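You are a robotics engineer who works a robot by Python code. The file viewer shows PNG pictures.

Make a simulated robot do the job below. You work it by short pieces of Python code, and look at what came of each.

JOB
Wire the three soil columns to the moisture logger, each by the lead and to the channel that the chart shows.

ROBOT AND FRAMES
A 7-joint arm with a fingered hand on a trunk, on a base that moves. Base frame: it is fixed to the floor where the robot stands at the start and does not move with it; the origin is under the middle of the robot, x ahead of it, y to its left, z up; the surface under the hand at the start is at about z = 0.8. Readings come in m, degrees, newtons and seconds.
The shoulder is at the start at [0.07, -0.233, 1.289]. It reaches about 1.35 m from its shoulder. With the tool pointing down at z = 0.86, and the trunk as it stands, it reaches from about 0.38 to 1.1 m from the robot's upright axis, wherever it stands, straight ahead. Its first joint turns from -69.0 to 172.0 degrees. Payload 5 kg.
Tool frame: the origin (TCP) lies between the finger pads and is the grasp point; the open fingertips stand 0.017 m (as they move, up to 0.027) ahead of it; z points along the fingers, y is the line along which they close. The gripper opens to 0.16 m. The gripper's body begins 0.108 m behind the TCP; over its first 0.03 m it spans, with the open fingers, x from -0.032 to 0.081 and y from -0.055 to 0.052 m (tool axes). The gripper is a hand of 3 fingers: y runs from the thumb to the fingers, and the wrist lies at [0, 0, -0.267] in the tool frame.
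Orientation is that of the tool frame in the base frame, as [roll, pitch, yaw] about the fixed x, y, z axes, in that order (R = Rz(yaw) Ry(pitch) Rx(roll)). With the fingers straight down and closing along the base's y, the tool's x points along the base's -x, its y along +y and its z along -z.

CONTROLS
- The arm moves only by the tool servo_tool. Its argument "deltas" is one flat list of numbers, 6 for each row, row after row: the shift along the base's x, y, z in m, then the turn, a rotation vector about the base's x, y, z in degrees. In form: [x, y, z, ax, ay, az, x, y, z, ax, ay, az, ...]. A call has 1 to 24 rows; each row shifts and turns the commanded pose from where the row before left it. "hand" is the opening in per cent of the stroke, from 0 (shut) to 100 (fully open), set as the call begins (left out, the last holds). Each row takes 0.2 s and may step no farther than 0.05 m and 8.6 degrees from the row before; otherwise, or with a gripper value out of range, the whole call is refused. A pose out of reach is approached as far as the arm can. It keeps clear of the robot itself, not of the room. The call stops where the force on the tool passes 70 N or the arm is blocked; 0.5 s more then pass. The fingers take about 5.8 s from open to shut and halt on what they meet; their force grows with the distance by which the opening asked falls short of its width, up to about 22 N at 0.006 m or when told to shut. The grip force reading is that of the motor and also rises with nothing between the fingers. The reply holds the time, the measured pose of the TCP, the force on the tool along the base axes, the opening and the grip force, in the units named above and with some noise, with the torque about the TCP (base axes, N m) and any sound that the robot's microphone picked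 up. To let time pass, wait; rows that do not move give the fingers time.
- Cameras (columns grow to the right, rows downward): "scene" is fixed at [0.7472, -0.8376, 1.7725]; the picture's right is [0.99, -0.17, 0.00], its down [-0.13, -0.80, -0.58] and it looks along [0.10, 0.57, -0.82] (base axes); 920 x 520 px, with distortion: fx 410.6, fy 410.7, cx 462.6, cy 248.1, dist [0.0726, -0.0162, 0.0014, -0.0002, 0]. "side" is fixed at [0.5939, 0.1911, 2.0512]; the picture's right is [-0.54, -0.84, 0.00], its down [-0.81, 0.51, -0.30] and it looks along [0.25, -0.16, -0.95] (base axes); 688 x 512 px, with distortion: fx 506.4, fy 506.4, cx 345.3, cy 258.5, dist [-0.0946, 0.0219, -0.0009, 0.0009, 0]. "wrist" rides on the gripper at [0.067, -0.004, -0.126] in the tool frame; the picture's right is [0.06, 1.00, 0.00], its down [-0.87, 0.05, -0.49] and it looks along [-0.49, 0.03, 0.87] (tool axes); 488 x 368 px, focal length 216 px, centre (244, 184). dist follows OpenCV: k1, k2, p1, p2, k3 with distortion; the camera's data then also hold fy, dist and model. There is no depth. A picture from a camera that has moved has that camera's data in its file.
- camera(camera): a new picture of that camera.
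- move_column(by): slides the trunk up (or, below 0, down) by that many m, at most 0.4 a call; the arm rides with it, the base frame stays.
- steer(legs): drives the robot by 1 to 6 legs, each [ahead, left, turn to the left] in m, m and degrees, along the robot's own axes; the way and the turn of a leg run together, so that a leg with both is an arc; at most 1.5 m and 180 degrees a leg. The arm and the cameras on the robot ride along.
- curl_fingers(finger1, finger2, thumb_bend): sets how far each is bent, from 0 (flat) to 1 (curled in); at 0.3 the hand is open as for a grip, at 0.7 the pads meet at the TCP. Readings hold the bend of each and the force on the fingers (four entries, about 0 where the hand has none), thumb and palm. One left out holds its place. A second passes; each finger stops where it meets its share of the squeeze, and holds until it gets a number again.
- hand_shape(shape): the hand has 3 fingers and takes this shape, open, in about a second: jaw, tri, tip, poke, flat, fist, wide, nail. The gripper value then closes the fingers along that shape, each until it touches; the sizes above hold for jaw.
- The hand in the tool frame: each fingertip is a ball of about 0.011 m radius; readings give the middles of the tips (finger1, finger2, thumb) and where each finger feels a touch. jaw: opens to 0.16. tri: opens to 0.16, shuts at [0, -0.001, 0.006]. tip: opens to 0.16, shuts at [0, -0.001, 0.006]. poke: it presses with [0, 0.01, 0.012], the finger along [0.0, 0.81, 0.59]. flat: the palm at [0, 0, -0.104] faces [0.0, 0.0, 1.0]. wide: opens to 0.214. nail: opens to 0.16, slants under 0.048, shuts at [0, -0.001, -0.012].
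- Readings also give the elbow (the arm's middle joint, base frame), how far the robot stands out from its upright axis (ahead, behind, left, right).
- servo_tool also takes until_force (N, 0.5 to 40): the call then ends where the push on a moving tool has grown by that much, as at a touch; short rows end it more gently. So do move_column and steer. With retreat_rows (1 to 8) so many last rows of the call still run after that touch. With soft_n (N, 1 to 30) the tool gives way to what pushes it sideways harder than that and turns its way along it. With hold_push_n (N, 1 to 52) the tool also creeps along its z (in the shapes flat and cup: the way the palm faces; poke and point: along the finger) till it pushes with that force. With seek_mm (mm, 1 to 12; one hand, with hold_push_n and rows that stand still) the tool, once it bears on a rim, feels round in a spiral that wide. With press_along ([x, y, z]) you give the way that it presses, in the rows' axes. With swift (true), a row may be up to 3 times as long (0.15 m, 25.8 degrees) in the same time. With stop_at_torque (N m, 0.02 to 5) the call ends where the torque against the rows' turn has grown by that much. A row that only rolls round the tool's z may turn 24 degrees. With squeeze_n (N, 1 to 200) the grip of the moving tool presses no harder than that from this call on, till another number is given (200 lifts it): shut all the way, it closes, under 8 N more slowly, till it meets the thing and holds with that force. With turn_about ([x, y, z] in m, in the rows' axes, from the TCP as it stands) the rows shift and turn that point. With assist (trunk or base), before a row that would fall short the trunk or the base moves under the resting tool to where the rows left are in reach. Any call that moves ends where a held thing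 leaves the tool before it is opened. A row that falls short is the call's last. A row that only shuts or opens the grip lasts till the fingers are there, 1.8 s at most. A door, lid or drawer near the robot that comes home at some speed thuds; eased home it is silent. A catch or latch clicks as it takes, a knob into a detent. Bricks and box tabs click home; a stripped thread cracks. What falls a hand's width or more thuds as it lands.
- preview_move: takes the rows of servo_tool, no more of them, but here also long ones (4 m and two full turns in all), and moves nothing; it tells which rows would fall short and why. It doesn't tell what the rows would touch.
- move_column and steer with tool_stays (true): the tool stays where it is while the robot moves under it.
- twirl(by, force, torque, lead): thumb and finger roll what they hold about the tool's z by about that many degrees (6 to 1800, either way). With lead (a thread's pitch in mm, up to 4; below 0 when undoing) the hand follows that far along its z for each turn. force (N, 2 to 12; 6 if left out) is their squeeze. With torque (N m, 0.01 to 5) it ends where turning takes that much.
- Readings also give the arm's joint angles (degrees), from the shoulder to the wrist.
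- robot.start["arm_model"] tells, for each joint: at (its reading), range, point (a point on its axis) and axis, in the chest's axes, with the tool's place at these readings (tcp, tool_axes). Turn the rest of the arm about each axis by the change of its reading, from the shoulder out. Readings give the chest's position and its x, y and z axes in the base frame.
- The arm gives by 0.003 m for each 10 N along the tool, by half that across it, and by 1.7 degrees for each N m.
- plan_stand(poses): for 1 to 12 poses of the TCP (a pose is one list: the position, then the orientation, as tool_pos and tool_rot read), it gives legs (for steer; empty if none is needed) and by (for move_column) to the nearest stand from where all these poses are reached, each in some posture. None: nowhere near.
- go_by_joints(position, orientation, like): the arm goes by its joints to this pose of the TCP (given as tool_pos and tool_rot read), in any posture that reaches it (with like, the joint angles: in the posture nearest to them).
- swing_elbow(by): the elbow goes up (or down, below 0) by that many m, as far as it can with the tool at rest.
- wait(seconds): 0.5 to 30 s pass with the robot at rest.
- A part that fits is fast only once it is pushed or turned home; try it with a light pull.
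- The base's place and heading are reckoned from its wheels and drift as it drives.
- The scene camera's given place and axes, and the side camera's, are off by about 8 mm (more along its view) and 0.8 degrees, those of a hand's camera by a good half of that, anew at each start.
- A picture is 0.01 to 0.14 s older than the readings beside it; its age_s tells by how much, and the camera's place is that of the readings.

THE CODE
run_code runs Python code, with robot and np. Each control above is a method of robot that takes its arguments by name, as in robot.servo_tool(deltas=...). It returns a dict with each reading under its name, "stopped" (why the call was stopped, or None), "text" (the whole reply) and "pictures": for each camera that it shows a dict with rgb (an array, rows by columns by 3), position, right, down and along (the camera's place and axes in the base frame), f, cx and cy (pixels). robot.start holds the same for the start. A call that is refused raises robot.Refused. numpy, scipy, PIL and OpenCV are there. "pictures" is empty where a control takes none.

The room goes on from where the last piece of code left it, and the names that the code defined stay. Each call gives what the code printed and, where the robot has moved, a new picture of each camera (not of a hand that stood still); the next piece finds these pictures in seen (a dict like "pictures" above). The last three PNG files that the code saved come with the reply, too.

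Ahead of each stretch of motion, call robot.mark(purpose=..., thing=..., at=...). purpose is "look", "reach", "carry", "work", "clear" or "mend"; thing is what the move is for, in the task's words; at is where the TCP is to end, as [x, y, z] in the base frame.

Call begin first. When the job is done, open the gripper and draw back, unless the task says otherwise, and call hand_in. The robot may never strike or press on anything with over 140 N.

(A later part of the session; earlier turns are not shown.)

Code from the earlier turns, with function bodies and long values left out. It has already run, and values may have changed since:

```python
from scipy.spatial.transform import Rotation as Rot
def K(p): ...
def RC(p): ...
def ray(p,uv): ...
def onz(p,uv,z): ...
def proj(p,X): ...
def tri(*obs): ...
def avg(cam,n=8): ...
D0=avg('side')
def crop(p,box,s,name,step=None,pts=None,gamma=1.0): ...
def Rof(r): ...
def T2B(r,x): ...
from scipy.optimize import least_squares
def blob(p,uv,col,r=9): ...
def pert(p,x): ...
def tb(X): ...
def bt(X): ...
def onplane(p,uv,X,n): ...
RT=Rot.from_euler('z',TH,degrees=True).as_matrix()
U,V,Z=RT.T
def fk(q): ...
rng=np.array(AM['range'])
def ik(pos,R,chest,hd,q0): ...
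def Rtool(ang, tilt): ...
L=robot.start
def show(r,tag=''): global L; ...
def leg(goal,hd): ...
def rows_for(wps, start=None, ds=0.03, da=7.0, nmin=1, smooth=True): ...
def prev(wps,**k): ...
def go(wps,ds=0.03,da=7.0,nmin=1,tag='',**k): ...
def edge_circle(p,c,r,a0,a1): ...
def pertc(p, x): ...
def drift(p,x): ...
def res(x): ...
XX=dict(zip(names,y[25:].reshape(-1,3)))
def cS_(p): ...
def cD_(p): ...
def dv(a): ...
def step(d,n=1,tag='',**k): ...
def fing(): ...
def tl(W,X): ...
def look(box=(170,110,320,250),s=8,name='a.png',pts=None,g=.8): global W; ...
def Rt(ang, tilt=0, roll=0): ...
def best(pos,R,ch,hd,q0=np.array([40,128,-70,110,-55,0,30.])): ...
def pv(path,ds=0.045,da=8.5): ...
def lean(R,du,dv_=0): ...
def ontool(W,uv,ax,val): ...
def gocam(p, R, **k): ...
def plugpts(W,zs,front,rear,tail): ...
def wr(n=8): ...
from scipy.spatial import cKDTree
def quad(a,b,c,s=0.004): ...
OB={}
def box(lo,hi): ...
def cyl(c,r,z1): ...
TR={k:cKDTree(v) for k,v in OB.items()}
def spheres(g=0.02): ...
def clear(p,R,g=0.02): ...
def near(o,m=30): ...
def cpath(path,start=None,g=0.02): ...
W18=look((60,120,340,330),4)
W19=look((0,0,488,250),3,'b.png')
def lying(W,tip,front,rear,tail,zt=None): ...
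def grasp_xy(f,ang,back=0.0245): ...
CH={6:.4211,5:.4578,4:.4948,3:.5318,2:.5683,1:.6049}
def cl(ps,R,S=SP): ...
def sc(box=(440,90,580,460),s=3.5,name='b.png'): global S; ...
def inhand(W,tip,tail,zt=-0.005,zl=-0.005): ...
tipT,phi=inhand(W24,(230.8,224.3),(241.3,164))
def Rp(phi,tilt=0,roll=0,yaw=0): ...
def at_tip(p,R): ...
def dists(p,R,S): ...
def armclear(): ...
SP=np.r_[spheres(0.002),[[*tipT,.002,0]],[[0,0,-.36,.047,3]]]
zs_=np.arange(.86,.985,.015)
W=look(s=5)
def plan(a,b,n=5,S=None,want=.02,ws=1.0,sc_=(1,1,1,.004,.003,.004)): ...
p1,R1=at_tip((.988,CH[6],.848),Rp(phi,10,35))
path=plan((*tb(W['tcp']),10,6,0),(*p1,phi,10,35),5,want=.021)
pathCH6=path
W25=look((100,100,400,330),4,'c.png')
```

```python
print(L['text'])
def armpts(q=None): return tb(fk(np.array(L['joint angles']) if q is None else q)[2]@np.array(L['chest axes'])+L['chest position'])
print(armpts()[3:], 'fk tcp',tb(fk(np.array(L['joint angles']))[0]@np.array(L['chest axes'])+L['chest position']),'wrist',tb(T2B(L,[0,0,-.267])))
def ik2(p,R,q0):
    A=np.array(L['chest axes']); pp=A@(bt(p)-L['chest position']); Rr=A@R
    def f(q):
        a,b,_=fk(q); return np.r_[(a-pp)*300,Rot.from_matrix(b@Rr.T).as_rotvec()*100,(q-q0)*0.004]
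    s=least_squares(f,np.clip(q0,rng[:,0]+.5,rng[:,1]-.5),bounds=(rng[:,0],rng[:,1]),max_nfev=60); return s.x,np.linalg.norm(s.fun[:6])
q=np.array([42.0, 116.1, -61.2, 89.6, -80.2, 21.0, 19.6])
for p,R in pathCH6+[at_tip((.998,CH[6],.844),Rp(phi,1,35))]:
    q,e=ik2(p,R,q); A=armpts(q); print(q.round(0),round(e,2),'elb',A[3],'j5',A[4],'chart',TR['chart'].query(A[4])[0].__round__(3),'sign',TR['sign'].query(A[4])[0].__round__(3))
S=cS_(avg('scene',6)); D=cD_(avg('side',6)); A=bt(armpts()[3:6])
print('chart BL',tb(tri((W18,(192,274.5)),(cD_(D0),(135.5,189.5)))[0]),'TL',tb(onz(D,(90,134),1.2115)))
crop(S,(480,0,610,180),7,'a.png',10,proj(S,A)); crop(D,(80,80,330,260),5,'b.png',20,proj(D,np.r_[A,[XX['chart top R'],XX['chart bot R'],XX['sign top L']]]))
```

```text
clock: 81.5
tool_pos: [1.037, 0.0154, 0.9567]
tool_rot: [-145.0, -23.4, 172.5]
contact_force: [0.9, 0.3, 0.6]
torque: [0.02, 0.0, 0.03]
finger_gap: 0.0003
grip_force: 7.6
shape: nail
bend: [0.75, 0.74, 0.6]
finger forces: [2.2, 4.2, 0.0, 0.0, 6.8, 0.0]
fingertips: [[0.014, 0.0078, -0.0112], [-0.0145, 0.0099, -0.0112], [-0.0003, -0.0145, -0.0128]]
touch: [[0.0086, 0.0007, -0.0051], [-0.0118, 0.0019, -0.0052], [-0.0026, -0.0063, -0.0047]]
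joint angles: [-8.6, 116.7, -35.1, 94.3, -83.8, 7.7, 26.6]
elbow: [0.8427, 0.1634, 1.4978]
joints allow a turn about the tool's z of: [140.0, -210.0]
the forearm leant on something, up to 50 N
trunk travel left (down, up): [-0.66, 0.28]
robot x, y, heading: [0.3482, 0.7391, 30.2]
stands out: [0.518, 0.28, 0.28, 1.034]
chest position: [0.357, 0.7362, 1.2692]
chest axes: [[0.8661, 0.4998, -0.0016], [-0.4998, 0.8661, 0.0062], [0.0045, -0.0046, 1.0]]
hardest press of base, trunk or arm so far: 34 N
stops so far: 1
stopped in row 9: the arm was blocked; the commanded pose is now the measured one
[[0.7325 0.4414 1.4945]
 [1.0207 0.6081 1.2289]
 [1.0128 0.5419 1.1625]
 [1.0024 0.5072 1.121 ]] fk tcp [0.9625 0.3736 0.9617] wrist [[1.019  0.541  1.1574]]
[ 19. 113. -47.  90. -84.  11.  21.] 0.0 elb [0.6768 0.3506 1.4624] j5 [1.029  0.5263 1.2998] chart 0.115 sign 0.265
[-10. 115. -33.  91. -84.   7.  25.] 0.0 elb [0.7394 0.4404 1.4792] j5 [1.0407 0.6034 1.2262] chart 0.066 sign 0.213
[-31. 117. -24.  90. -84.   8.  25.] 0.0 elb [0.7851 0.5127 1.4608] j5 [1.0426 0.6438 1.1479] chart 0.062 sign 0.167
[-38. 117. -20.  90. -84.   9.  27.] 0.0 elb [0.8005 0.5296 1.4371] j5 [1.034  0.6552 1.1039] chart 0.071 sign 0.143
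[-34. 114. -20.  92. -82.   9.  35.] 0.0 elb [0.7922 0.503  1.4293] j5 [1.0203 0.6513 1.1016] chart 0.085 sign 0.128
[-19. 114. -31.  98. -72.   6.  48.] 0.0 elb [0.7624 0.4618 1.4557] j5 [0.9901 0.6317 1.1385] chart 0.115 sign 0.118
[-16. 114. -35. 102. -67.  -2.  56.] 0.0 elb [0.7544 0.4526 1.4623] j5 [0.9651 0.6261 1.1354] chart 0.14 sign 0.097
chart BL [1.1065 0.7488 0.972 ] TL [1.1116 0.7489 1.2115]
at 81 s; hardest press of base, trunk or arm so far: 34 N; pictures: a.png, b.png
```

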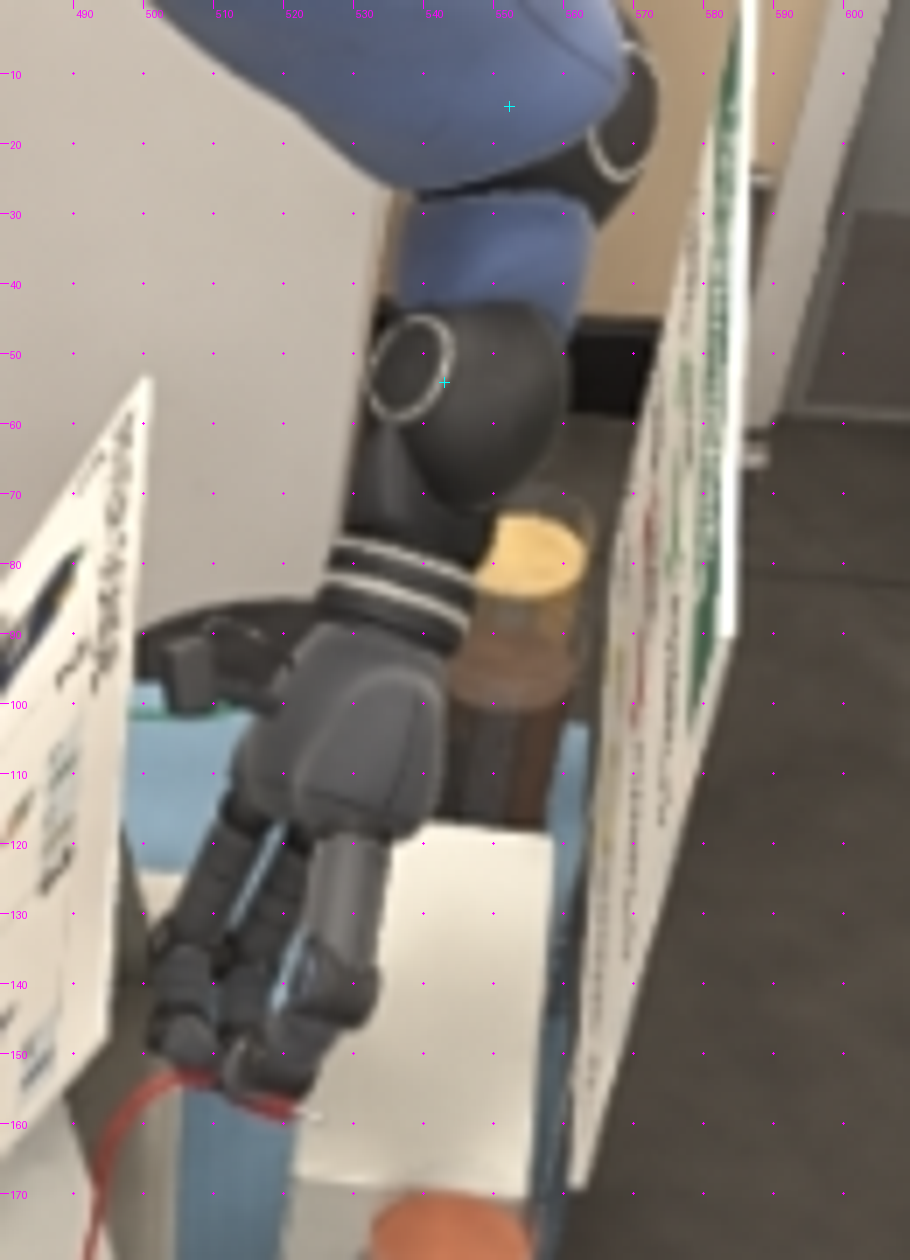

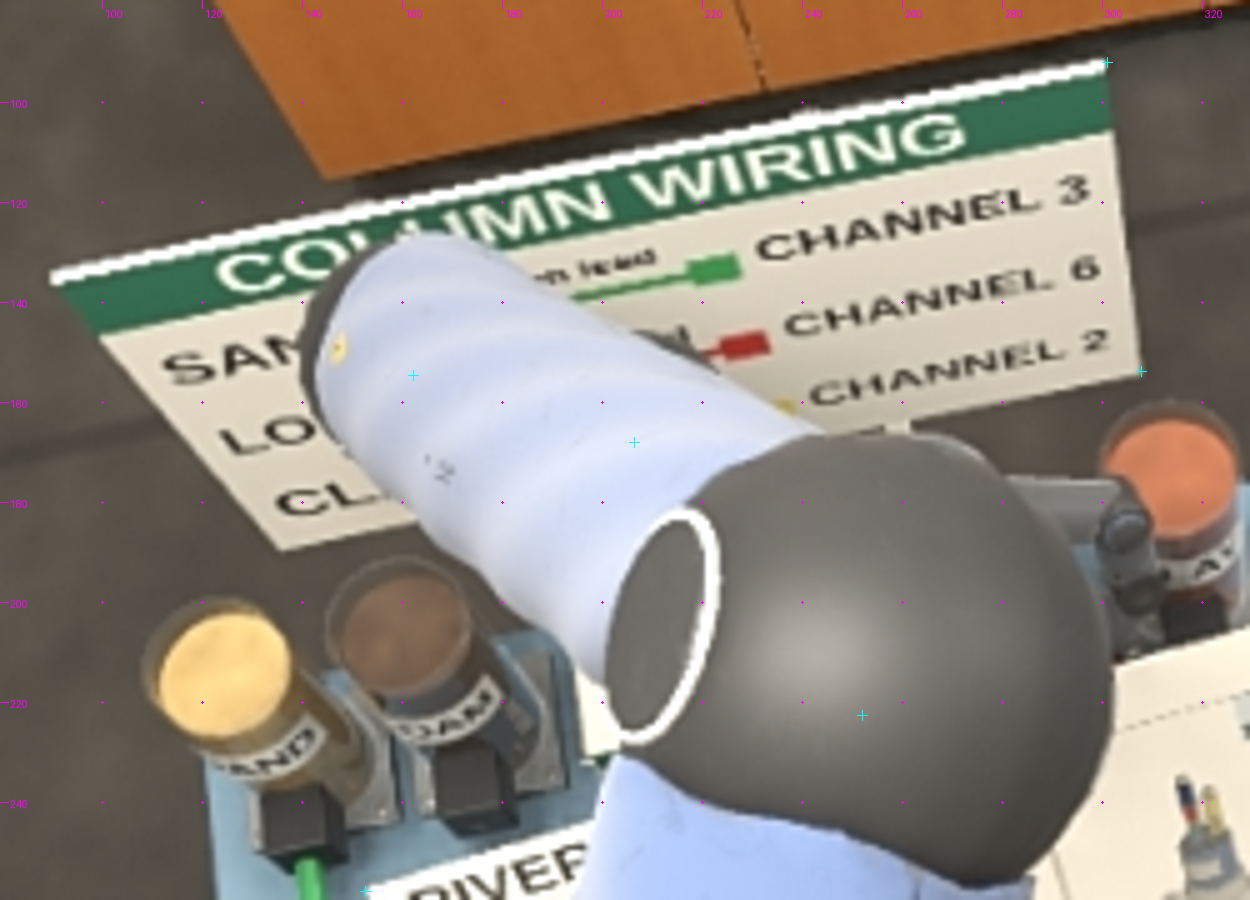

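```python
OB['chart']=quad((1.105,.326,.97),(1.105,.75,.97),(1.105,.326,1.213))[0]; TR['chart']=cKDTree(OB['chart']); ALL=cKDTree(np.concatenate(list(OB.values())))
def params(R):
    s=least_squares(lambda x:Rot.from_matrix(Rp(*x)@R.T).as_rotvec(),[0,0,0.]); return s.x
def plan(a,b,n=5,S=None,want=.02,ws=1.0,sc_=(1,1,1,.004,.003,.004),off=.008):
    S=SP[:-1] if S is None else S
    a,b=np.array(a,float),np.array(b,float); sc_=np.array(sc_); X0=np.linspace(a,b,n+2)[1:-1]
    def f(x):
        X=np.r_[[a],x.reshape(n,6)/sc_,[b]]; r=[]
        for q in np.r_[X[1:-1],(X[1:]+X[:-1])/2]:
            R=Rp(*q[3:]); d=dists(q[:3],R,S); r+=[max(0,want-d[S[:,4]==k].min())**2/want*6 for k in range(5)]
            j5=q[:3]-.36*(RT.T@R)[:,2]-[off,0,0]; dj=min(TR['chart'].query(j5)[0],TR['sign'].query(j5)[0]); r.append(max(0,.098-dj)**2/.02*12)
        return np.r_[r,(np.diff(X,2,axis=0)*sc_).ravel()*.5*ws,(np.diff(X,axis=0)*sc_).ravel()*.15*ws]
    s=least_squares(f,(X0*sc_).ravel(),max_nfev=25); X=np.r_[s.x.reshape(n,6)/sc_,[b]]; print(X)
    return [(q[:3],Rp(*q[3:])) for q in X]
def armpath(path,verbose=False):
    q=np.array(L['joint angles']); _,P,R=rows_for(path,ds=.02,da=5); o=[]
    for p,r in zip(P,R.as_matrix()):
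        q,e=ik2(tb(p),r,q); A=armpts(q); C=A[4]+np.outer(np.linspace(0,1,15),A[3]-A[4]); o.append((round(1000*TR['chart'].query(C)[0].min()),round(1000*TR['sign'].query(C)[0].min())))
    print('forearm axis to (chart,sign):',o if verbose else np.min(o,0),'end q',q.round(0))
W=W25; cur=(*tb(W['tcp']),*params(W['R'])); print(cur)
p1,R1=at_tip((.990,CH[6],.847),Rp(phi,9,35))
path=plan(cur,(*p1,phi,9,35),4,want=.018)
cpath(path,g=.002); armpath(path+[at_tip((.998,CH[6],.844),Rp(phi,1,35))],True); pv(path+[at_tip((.998,CH[6],.844),Rp(phi,1,35)),at_tip((1.015,CH[6],.844),Rp(phi,0,35))])
```

```text
(np.float64(0.9701882102785828), np.float64(0.3741274187489), np.float64(0.9575919362937589), np.float64(15.123663974268538), np.float64(14.296874825237518), np.float64(39.05547419693687))
[[ 0.9858  0.3683  0.973  28.8688  3.9629 45.8303]
 [ 0.9908  0.3613  0.9445 35.1228  6.9468 51.868 ]
 [ 0.9667  0.3615  0.8982 31.3853 13.0789 52.3485]
 [ 0.9427  0.3821  0.8638 20.3204 15.2908 45.8576]
 [ 0.9488  0.4205  0.8478  5.3475  9.     35.    ]]
   sign (8, 'cam', [0.968, 0.373, 0.957])
   g1 (13, 'finger', [0.953, 0.373, 0.879])
   chart (32, 'wrist', [0.968, 0.373, 0.957])
   logger (14, 'finger', [0.977, 0.361, 0.919])
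   clay (19, 'thumb', [0.987, 0.361, 0.937])
   base (21, 'finger', [0.948, 0.413, 0.851])
   table (24, 'finger', [0.948, 0.418, 0.849])
forearm axis to (chart,sign): [(78, 203), (83, 201), (92, 196), (102, 191), (92, 176), (85, 163), (85, 149), (86, 136), (88, 125), (92, 119), (97, 113), (99, 114), (101, 117), (105, 119), (109, 119), (115, 117), (130, 105), (137, 99)] end q [-12. 112. -35. 102. -71.  -4.  55.]
every row is in reach
at 81 s; hardest press of base, trunk or arm so far: 34 N; pictures: scene, wrist, side
```

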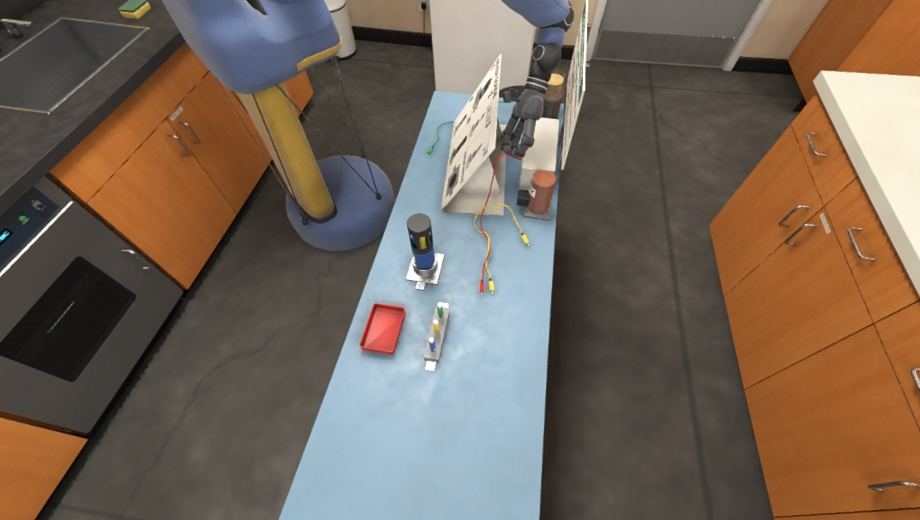

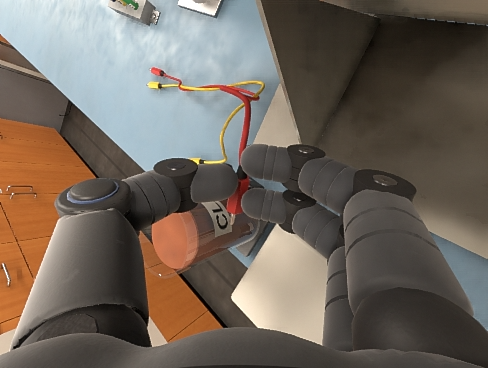

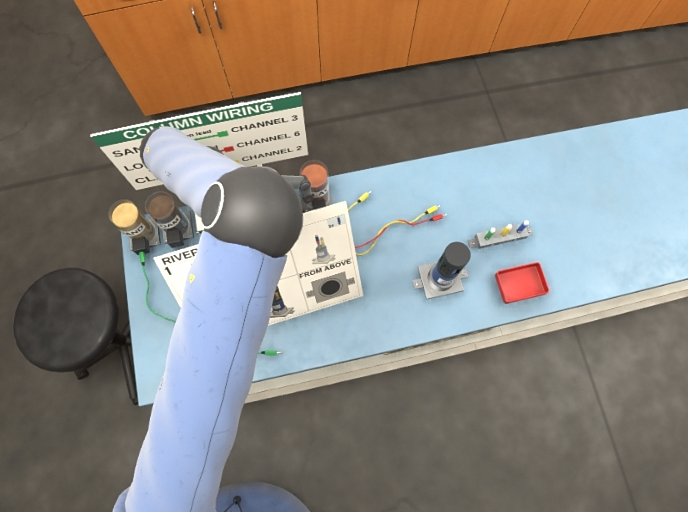

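```python
X=[(0.987,0.366,0.957,30,6,47),(0.988,0.361,0.938,35,7,51),(0.966,0.3615,0.898,31,12.3,52),(0.944,0.383,0.864,20,14.5,46),(*p1,phi,9,35)]
path=[(np.array(q[:3]),Rp(*q[3:])) for q in X]; XCH6=X
cpath(path,g=.002); armpath(path,True)
off=tb(L['tool_pos'])-tb(W['tcp']); print(off)
OFF=np.array([-0.0007,0.0,-0.002])
def sh(path): return [(np.array(p)+OFF,R) for p,R in path]
robot.mark(purpose='mend',thing='red lead plug to logger channel 6, clear of the chart',at=bt([0.973,0.421,0.838]).tolist())
if pv(path):
    go(sh(path[:3]),ds=.008,da=2.5,until_force=6); armclear(); fing(); W26=look((100,100,400,330),4,'c.png')
    if not L['stopped'] and 'leant' not in L['text']:
        robot.mark(purpose='carry',thing='red lead plug to logger channel 6',at=bt([0.973,0.421,0.838]).tolist())
        go(sh(path[3:]),ds=.008,da=3,until_force=6); armclear(); fing(); W27=look((170,140,310,290),8); sc()
```

```text
sign (8, 'cam', [0.968, 0.373, 0.957])
   g1 (13, 'finger', [0.953, 0.374, 0.879])
   chart (32, 'wrist', [0.968, 0.373, 0.957])
   logger (14, 'finger', [0.977, 0.361, 0.918])
   clay (19, 'thumb', [0.986, 0.361, 0.935])
   base (21, 'finger', [0.948, 0.413, 0.851])
   table (24, 'finger', [0.948, 0.418, 0.849])
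forearm axis to (chart,sign): [(78, 203), (80, 200), (84, 192), (89, 183), (89, 171), (86, 156), (88, 143), (89, 129), (92, 122), (95, 116), (99, 112), (101, 115), (103, 118), (106, 120), (111, 119), (113, 119)] end q [-14. 111. -31.  98. -76.   2.  48.]
[-0.0023 -0.0016 -0.0009]
every row is in reach
 t 85.7 tcp [0.9669 0.3612 0.8952] rot [-137.8, -35.6, -177.2] F [-0.2  0.3 -0.3] T [-0.04 -0.    0.  ] gap 0.0003 gf 7.9 stop None
   > touch: [[0.009, 0.0024, -0.006], [-0.0124, 0.0016, -0.0055], [-0.0031, -0.0071, -0.0054]]
   > joints allow a turn about the tool's z of: [150.0, -210.0]
   > hardest press of base, trunk or arm so far: 34 N
   > stops so far: 1
{'link-sign': 55, 'link-chart': 62, 'fore-sign': 63, 'fore-chart': 62}
tips [[0.0149, 0.0079, -0.0119], [-0.0145, 0.0099, -0.0112], [-0.0003, -0.0145, -0.0128]] ff [2.0, 4.2, 0.0, 0.0, 6.8, 0.0] j [-38.5, 124.8, -29.8, 97.0, -68.7, 8.0, 24.9]
camtcp [0.9671 0.3626 0.895 ]
 t 89.7 tcp [0.9464 0.4209 0.846 ] rot [-145.6, -12.1, 164.1] F [-0.3  0.1 -0.4] T [0.02 0.01 0.  ] gap 0.0 gf 8.3 stop None
   > touch: [[0.0089, 0.0015, -0.0049], [-0.0127, 0.0023, -0.004], [-0.0031, -0.0068, -0.0057]]
   > joints allow a turn about the tool's z of: [120.0, -240.0]
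   > hardest press of base, trunk or arm so far: 34 N
   > stops so far: 1
{'link-sign': 35, 'link-chart': 82, 'fore-sign': 61, 'fore-chart': 82}
tips [[0.0147, 0.0072, -0.0122], [-0.0145, 0.0099, -0.0112], [-0.0003, -0.0145, -0.0128]] ff [3.2, 4.0, 0.0, 0.0, 7.5, 0.0] j [-23.3, 118.3, -32.5, 100.8, -65.3, 7.6, 52.3]
camtcp [0.9476 0.4224 0.8472]
at 90 s; hardest press of base, trunk or arm so far: 34 N; pictures: scene, wrist, side, c.png, a.png, b.png
```

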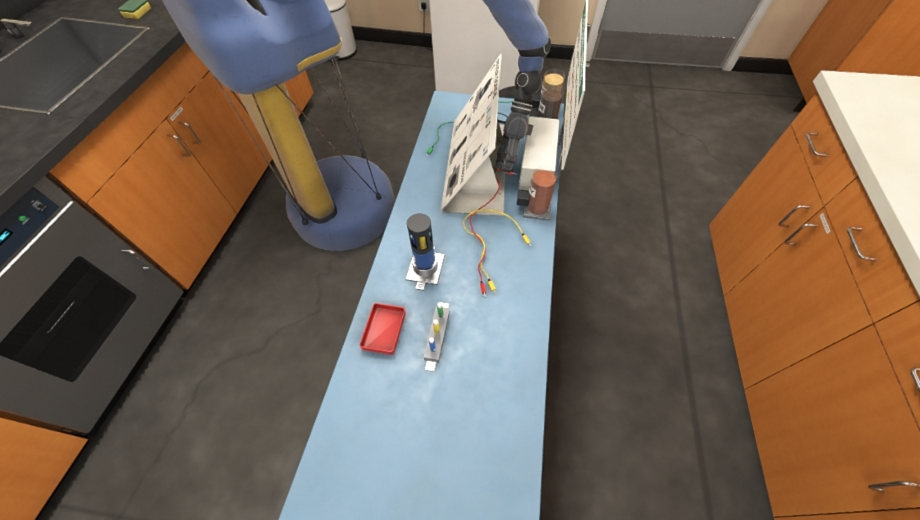

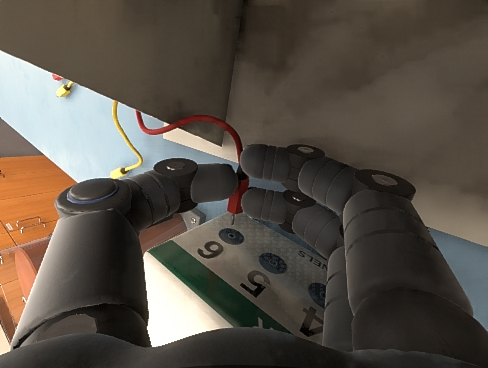

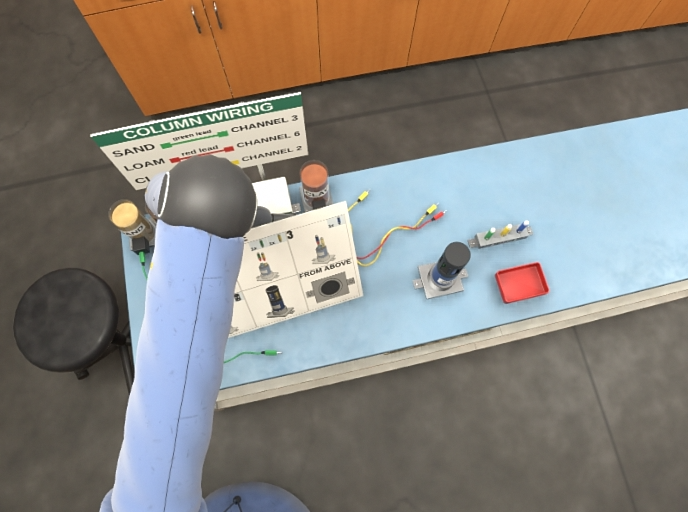

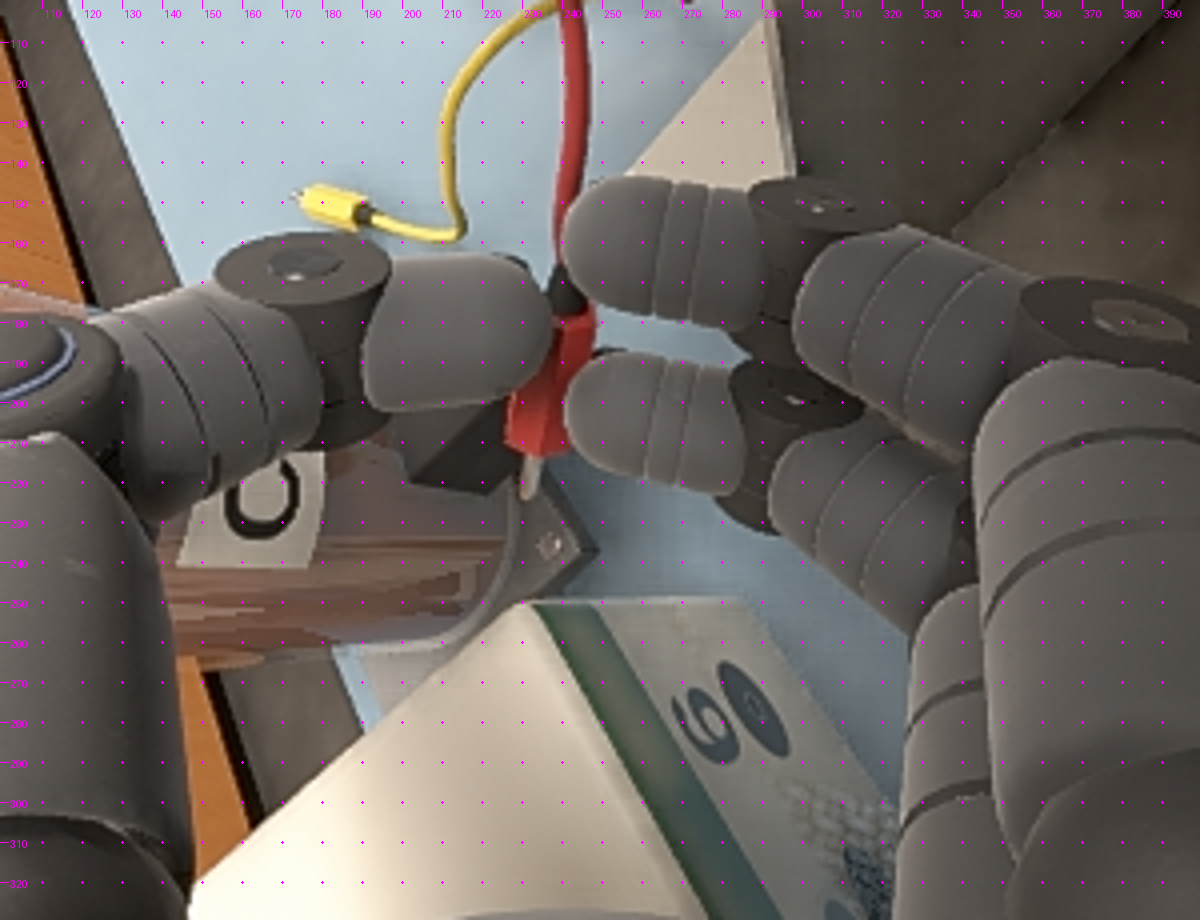

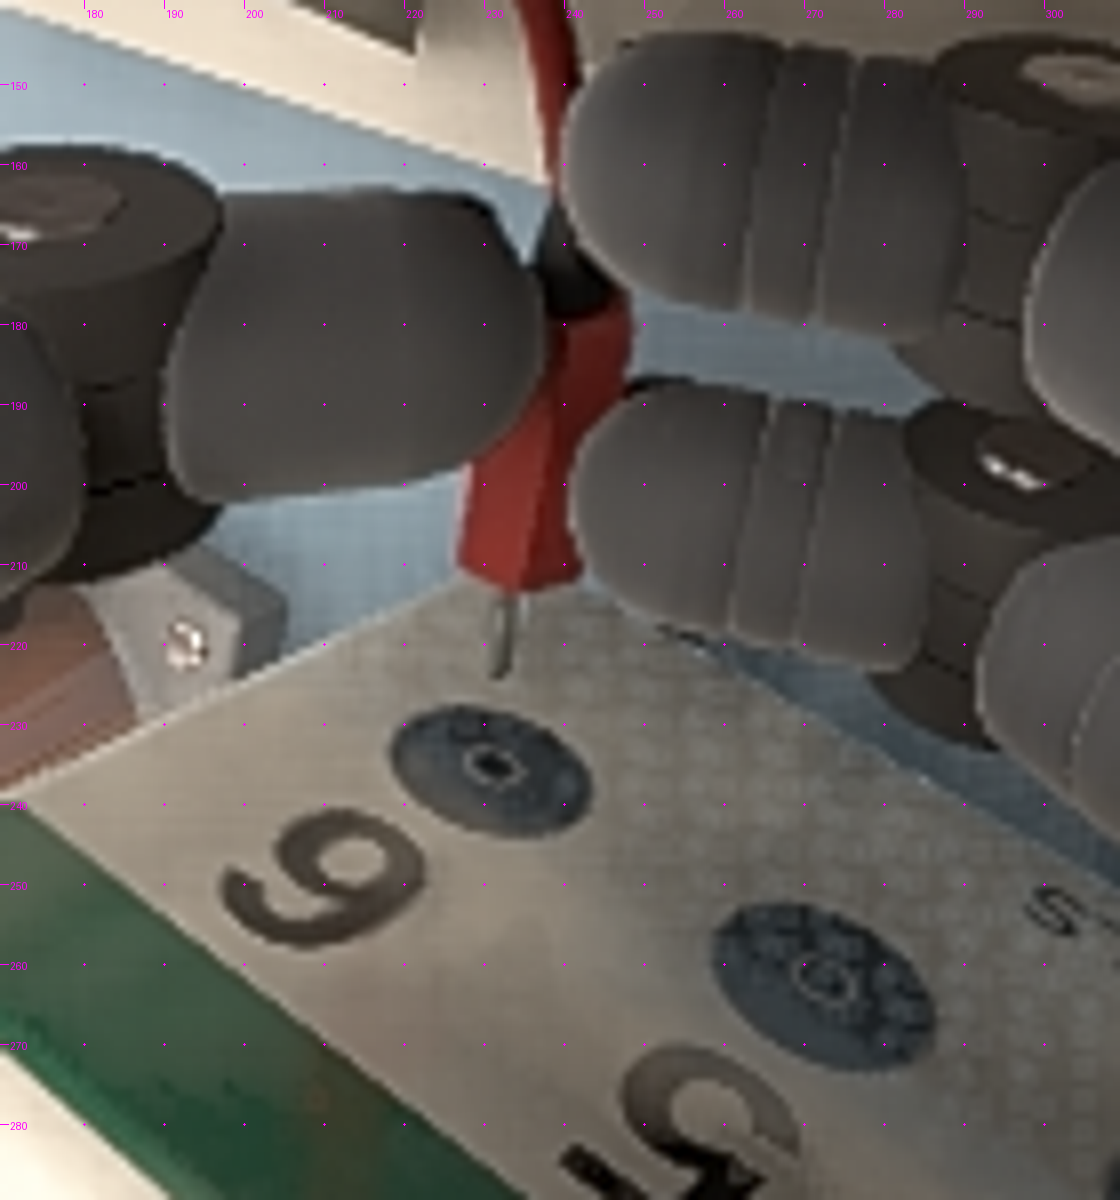

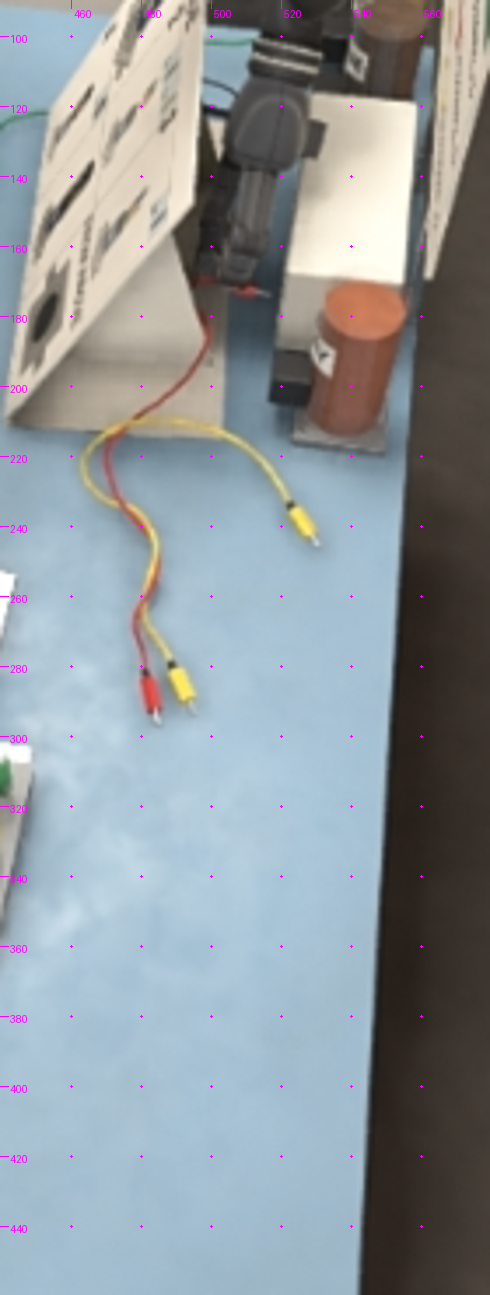

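```python
X,e=tri((W19,(231,112.7)),(W26,(288,276.3)),(W27,(231.3,235))); print(tb(X),e, tb(onplane(W27,(231.3,235),bt([.9993,0,0]),U)),tb(onplane(W27,(272.7,262.2),bt([.9993,0,0]),U)))
tipT,phi=inhand(W27,(231,224.2),(241.3,164))
def tipnow(W): return tb(W['tcp']+W['R']@tipT)
print(tipnow(W27),params(W27['R']))
def totip(W,p,R,n=3,**k):
    d=bt(np.array(p)-tipnow(W)); rv=Rot.from_matrix(R@W['R'].T).as_rotvec(degrees=True)
    return show(robot.servo_tool(deltas=[float(a) for a in np.r_[d/n,rv/n]]*n,turn_about=(W['R']@tipT).tolist(),**k))
s6=tb(onplane(W27,(231.3,235),bt([.9993,0,0]),U))
tgt=at_tip(s6-[.003,0,0],Rp(phi,2,35)); print(near(clear(*tgt,.002))); armpath([tgt])
totip(W27,s6-[.003,0,0],Rp(phi,2,35),4,until_force=4); armclear(); W28=look((195,170,285,260),12)
```

```text
[1.0002 0.4228 0.8415] [0.0019, 0.0013, 0.0006] [0.9993 0.4242 0.8434] [0.9993 0.4616 0.8438]
tip [-0.0403 -0.0064 -0.005 ] tail [ 0.0094 -0.0019 -0.005 ] phi 5.192526374534911 len 0.04990686455397743
[0.9887 0.423  0.8464] [ 5.2682  9.0429 35.1528]
{'sign': (13, 'cam'), 'logger': (17, 'finger'), 'base': (15, 'finger'), 'table': (17, 'finger')}
forearm axis to (chart,sign): [123  95] end q [-22. 118. -34. 102. -63.   1.  57.]
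 t 91.1 tcp [0.9548 0.422  0.8379] rot [-145.1, -4.5, 164.0] F [0.  0.4 0.9] T [-0.01  0.01 -0.01] gap 0.0 gf 8.2 stop None
   > touch: [[0.0092, 0.001, -0.0049], [-0.0119, 0.0021, -0.005], [-0.003, -0.0069, -0.0067]]
   > joints allow a turn about the tool's z of: [120.0, -250.0]
   > hardest press of base, trunk or arm so far: 34 N
   > stops so far: 1
{'link-sign': 15, 'link-chart': 102, 'fore-sign': 47, 'fore-chart': 102}
camtcp [0.9547 0.4218 0.8398]
at 91 s; hardest press of base, trunk or arm so far: 34 N; pictures: scene, wrist, side, a.png
```

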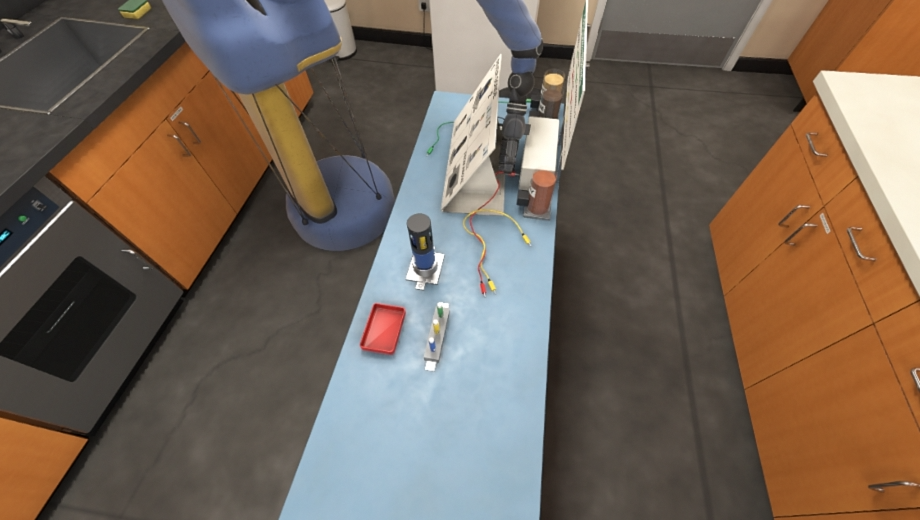

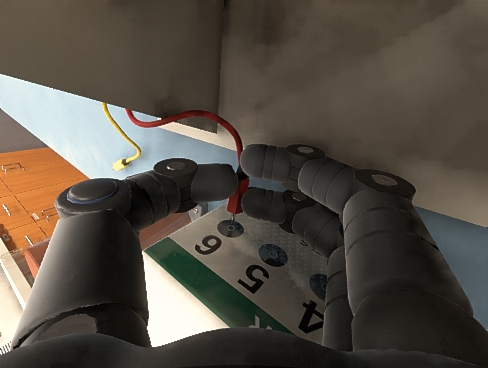

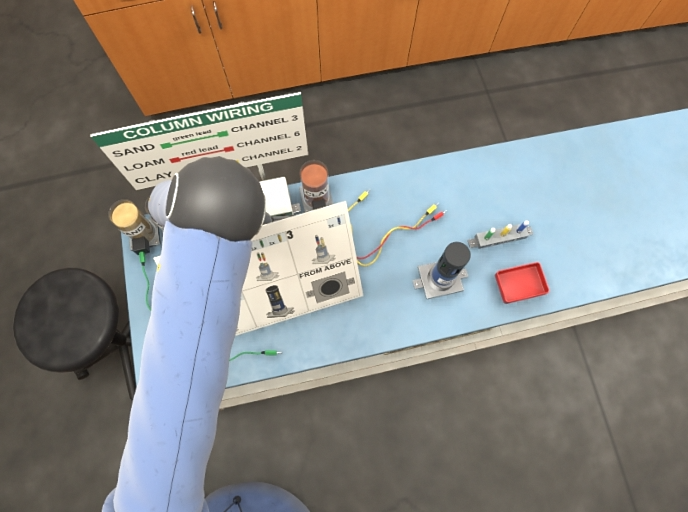

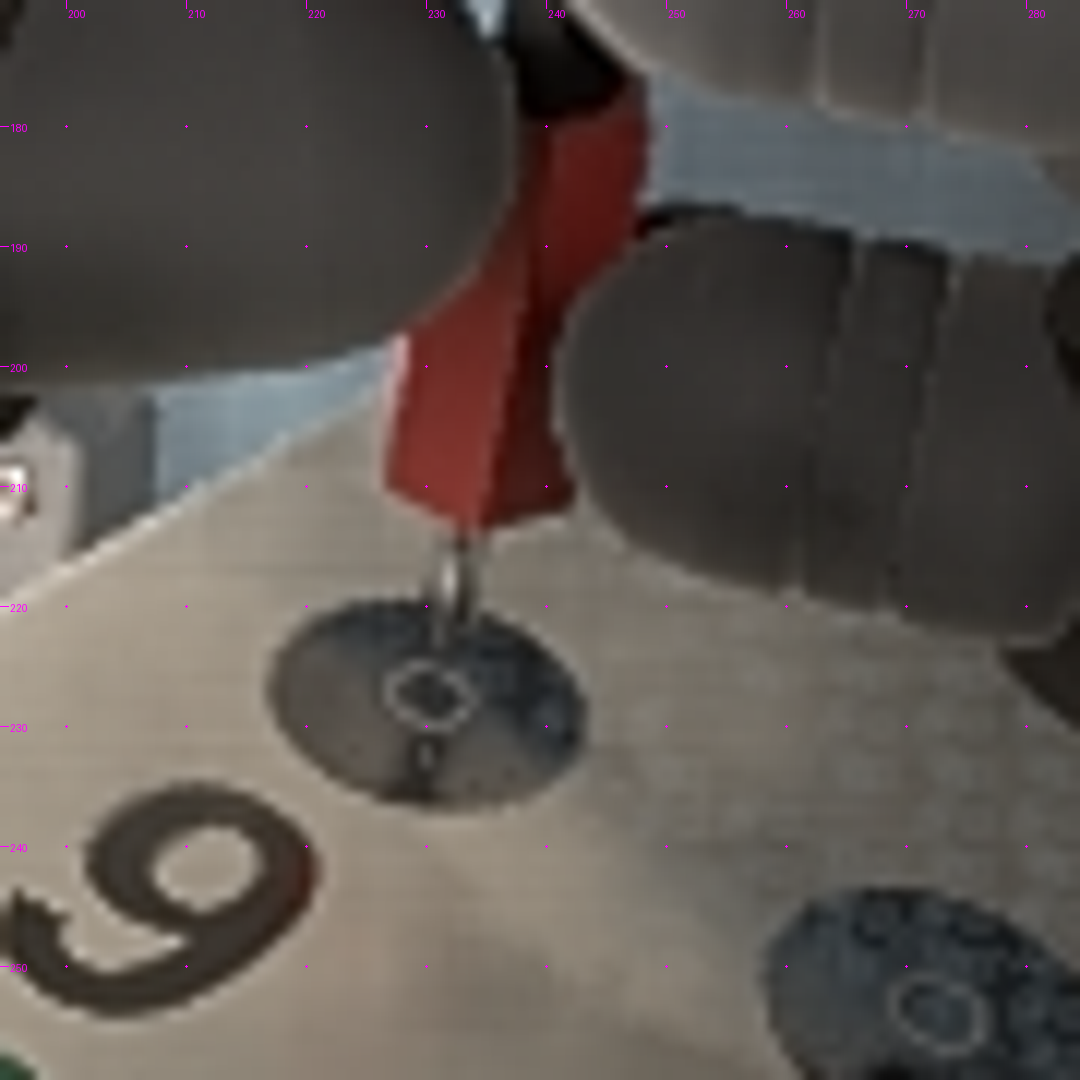

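```python
robot.mark(purpose='work',thing='red plug into logger channel 6',at=bt([0.973,0.421,0.838]).tolist())
s6=tb(onplane(W28,(230.2,227.4),bt([.9993,0,0]),U)); print(s6,tipnow(W28))
totip(W28,s6+[.008,0,0],Rp(phi,0.5,35),6,until_force=4); fing(); W29=look((195,150,285,250),11)
```

```text
[0.9993 0.4218 0.8437] [0.9956 0.4224 0.8443]
 t 92.8 tcp [0.9625 0.4216 0.8381] rot [-145.2, -4.0, 163.9] F [ 3.9 -0.1 -0.6] T [-0.02  0.05  0.01] gap 0.0 gf 8.0 stop stopped in row 6: the force on the tool changed by as much as was asked; the commanded pose now lies on the row's line, as far along as the tool got
   > touch: [[0.0089, 0.0009, -0.0048], [-0.0129, 0.0021, -0.006], [-0.003, -0.0067, -0.0066]]
   > joints allow a turn about the tool's z of: [120.0, -250.0]
   > hardest press of base, trunk or arm so far: 34 N
   > stops so far: 1
   > stopped in row 6: the force on the tool changed by as much as was asked; the commanded pose now lies on the row's line, as far along as the tool got
tips [[0.0149, 0.0076, -0.0111], [-0.0145, 0.0099, -0.0112], [-0.0003, -0.0145, -0.0128]] ff [1.6, 5.5, 0.0, 0.0, 7.8, 0.0] j [-21.2, 118.2, -34.6, 103.1, -61.8, 0.6, 58.3]
camtcp [0.9626 0.4231 0.8396]
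at 93 s; hardest press of base, trunk or arm so far: 34 N; pictures: scene, wrist, side, a.png
```

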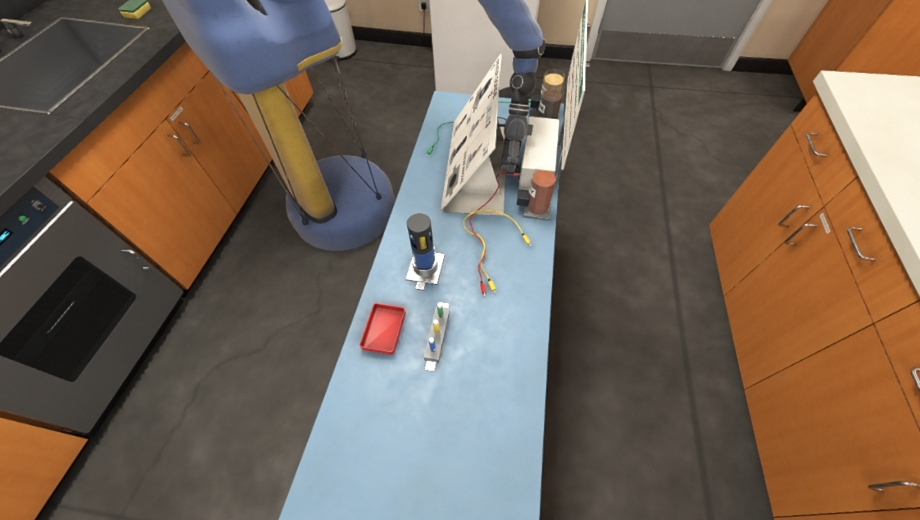

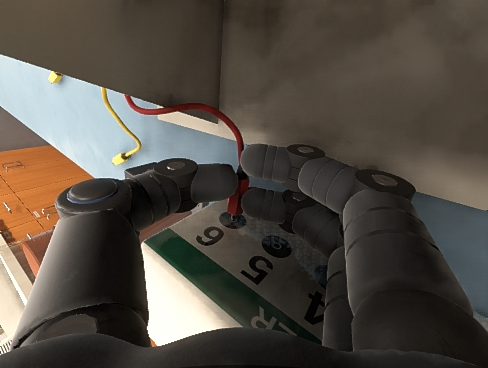

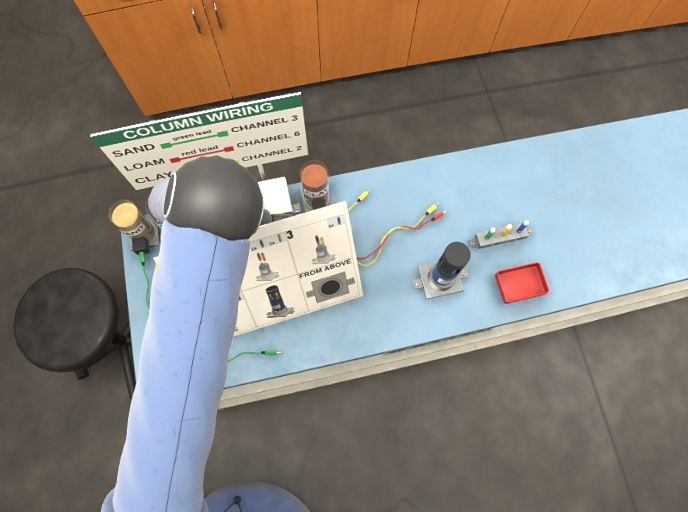

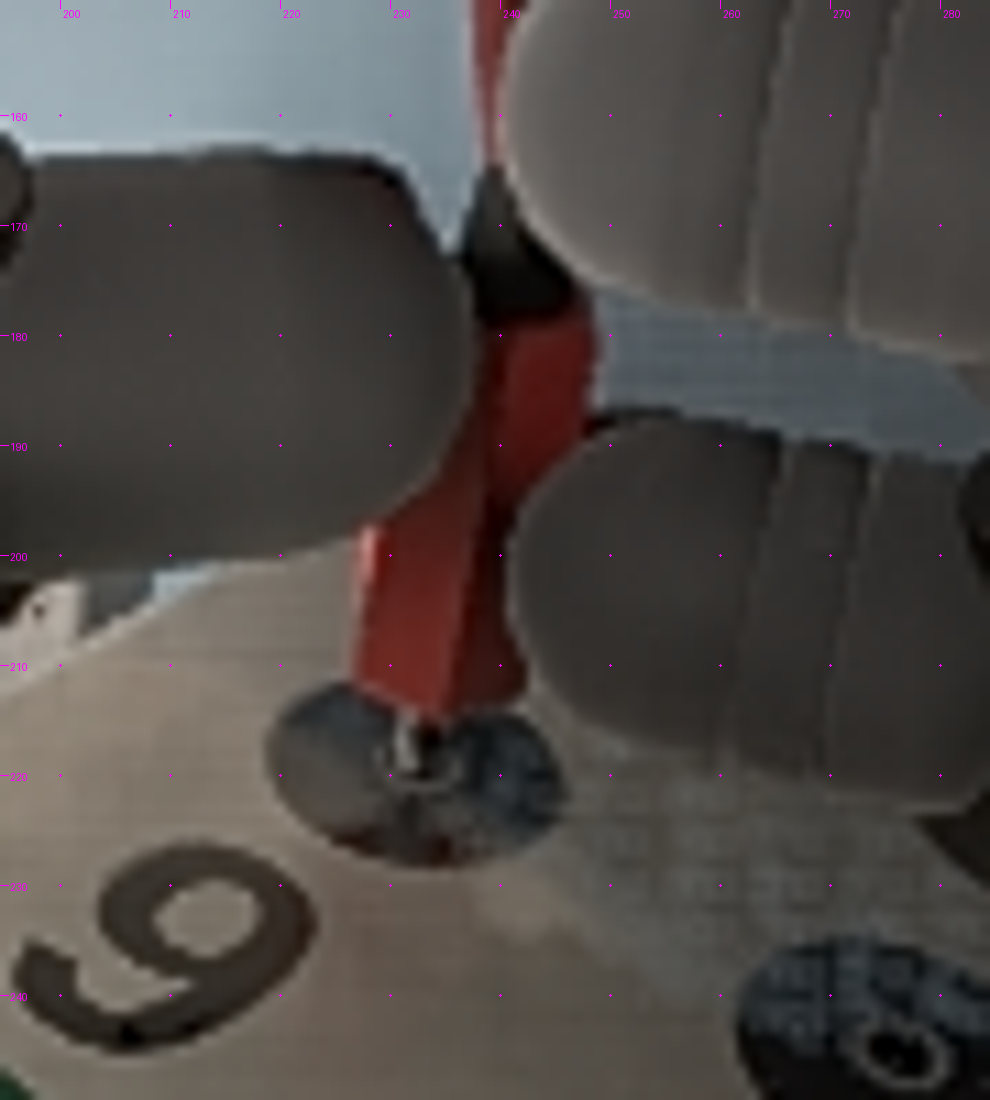

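```python
show(robot.servo_tool(deltas=list(bt([0.0012,0,0]))+[0,0,0]+[0]*12,hand=0,squeeze_n=22)); fing(); W30=look((195,150,285,250),11)
```

```text
t 93.5 tcp [0.9627 0.4211 0.8379] rot [-145.2, -3.6, 164.1] F [-0.7  0.4  1.6] T [-0.01 -0.08  0.03] gap 0.0 gf 22.0 stop None
   > mean force: [-0.21, 0.31, 1.33]
   > touch: [[0.0085, 0.0015, -0.0056], [-0.0124, 0.0035, -0.0039], [-0.0038, -0.0059, -0.0034]]
   > joints allow a turn about the tool's z of: [120.0, -250.0]
   > hardest press of base, trunk or arm so far: 34 N
   > stops so far: 1
tips [[0.0145, 0.0071, -0.0106], [-0.0145, 0.0099, -0.0112], [-0.0007, -0.0144, -0.0132]] ff [6.4, 11.6, 0.0, 0.0, 20.1, 0.1] j [-21.0, 118.1, -34.8, 103.2, -61.6, 0.2, 58.6]
camtcp [0.9626 0.423  0.8394]
at 94 s; hardest press of base, trunk or arm so far: 34 N; pictures: scene, wrist, side, a.png
```

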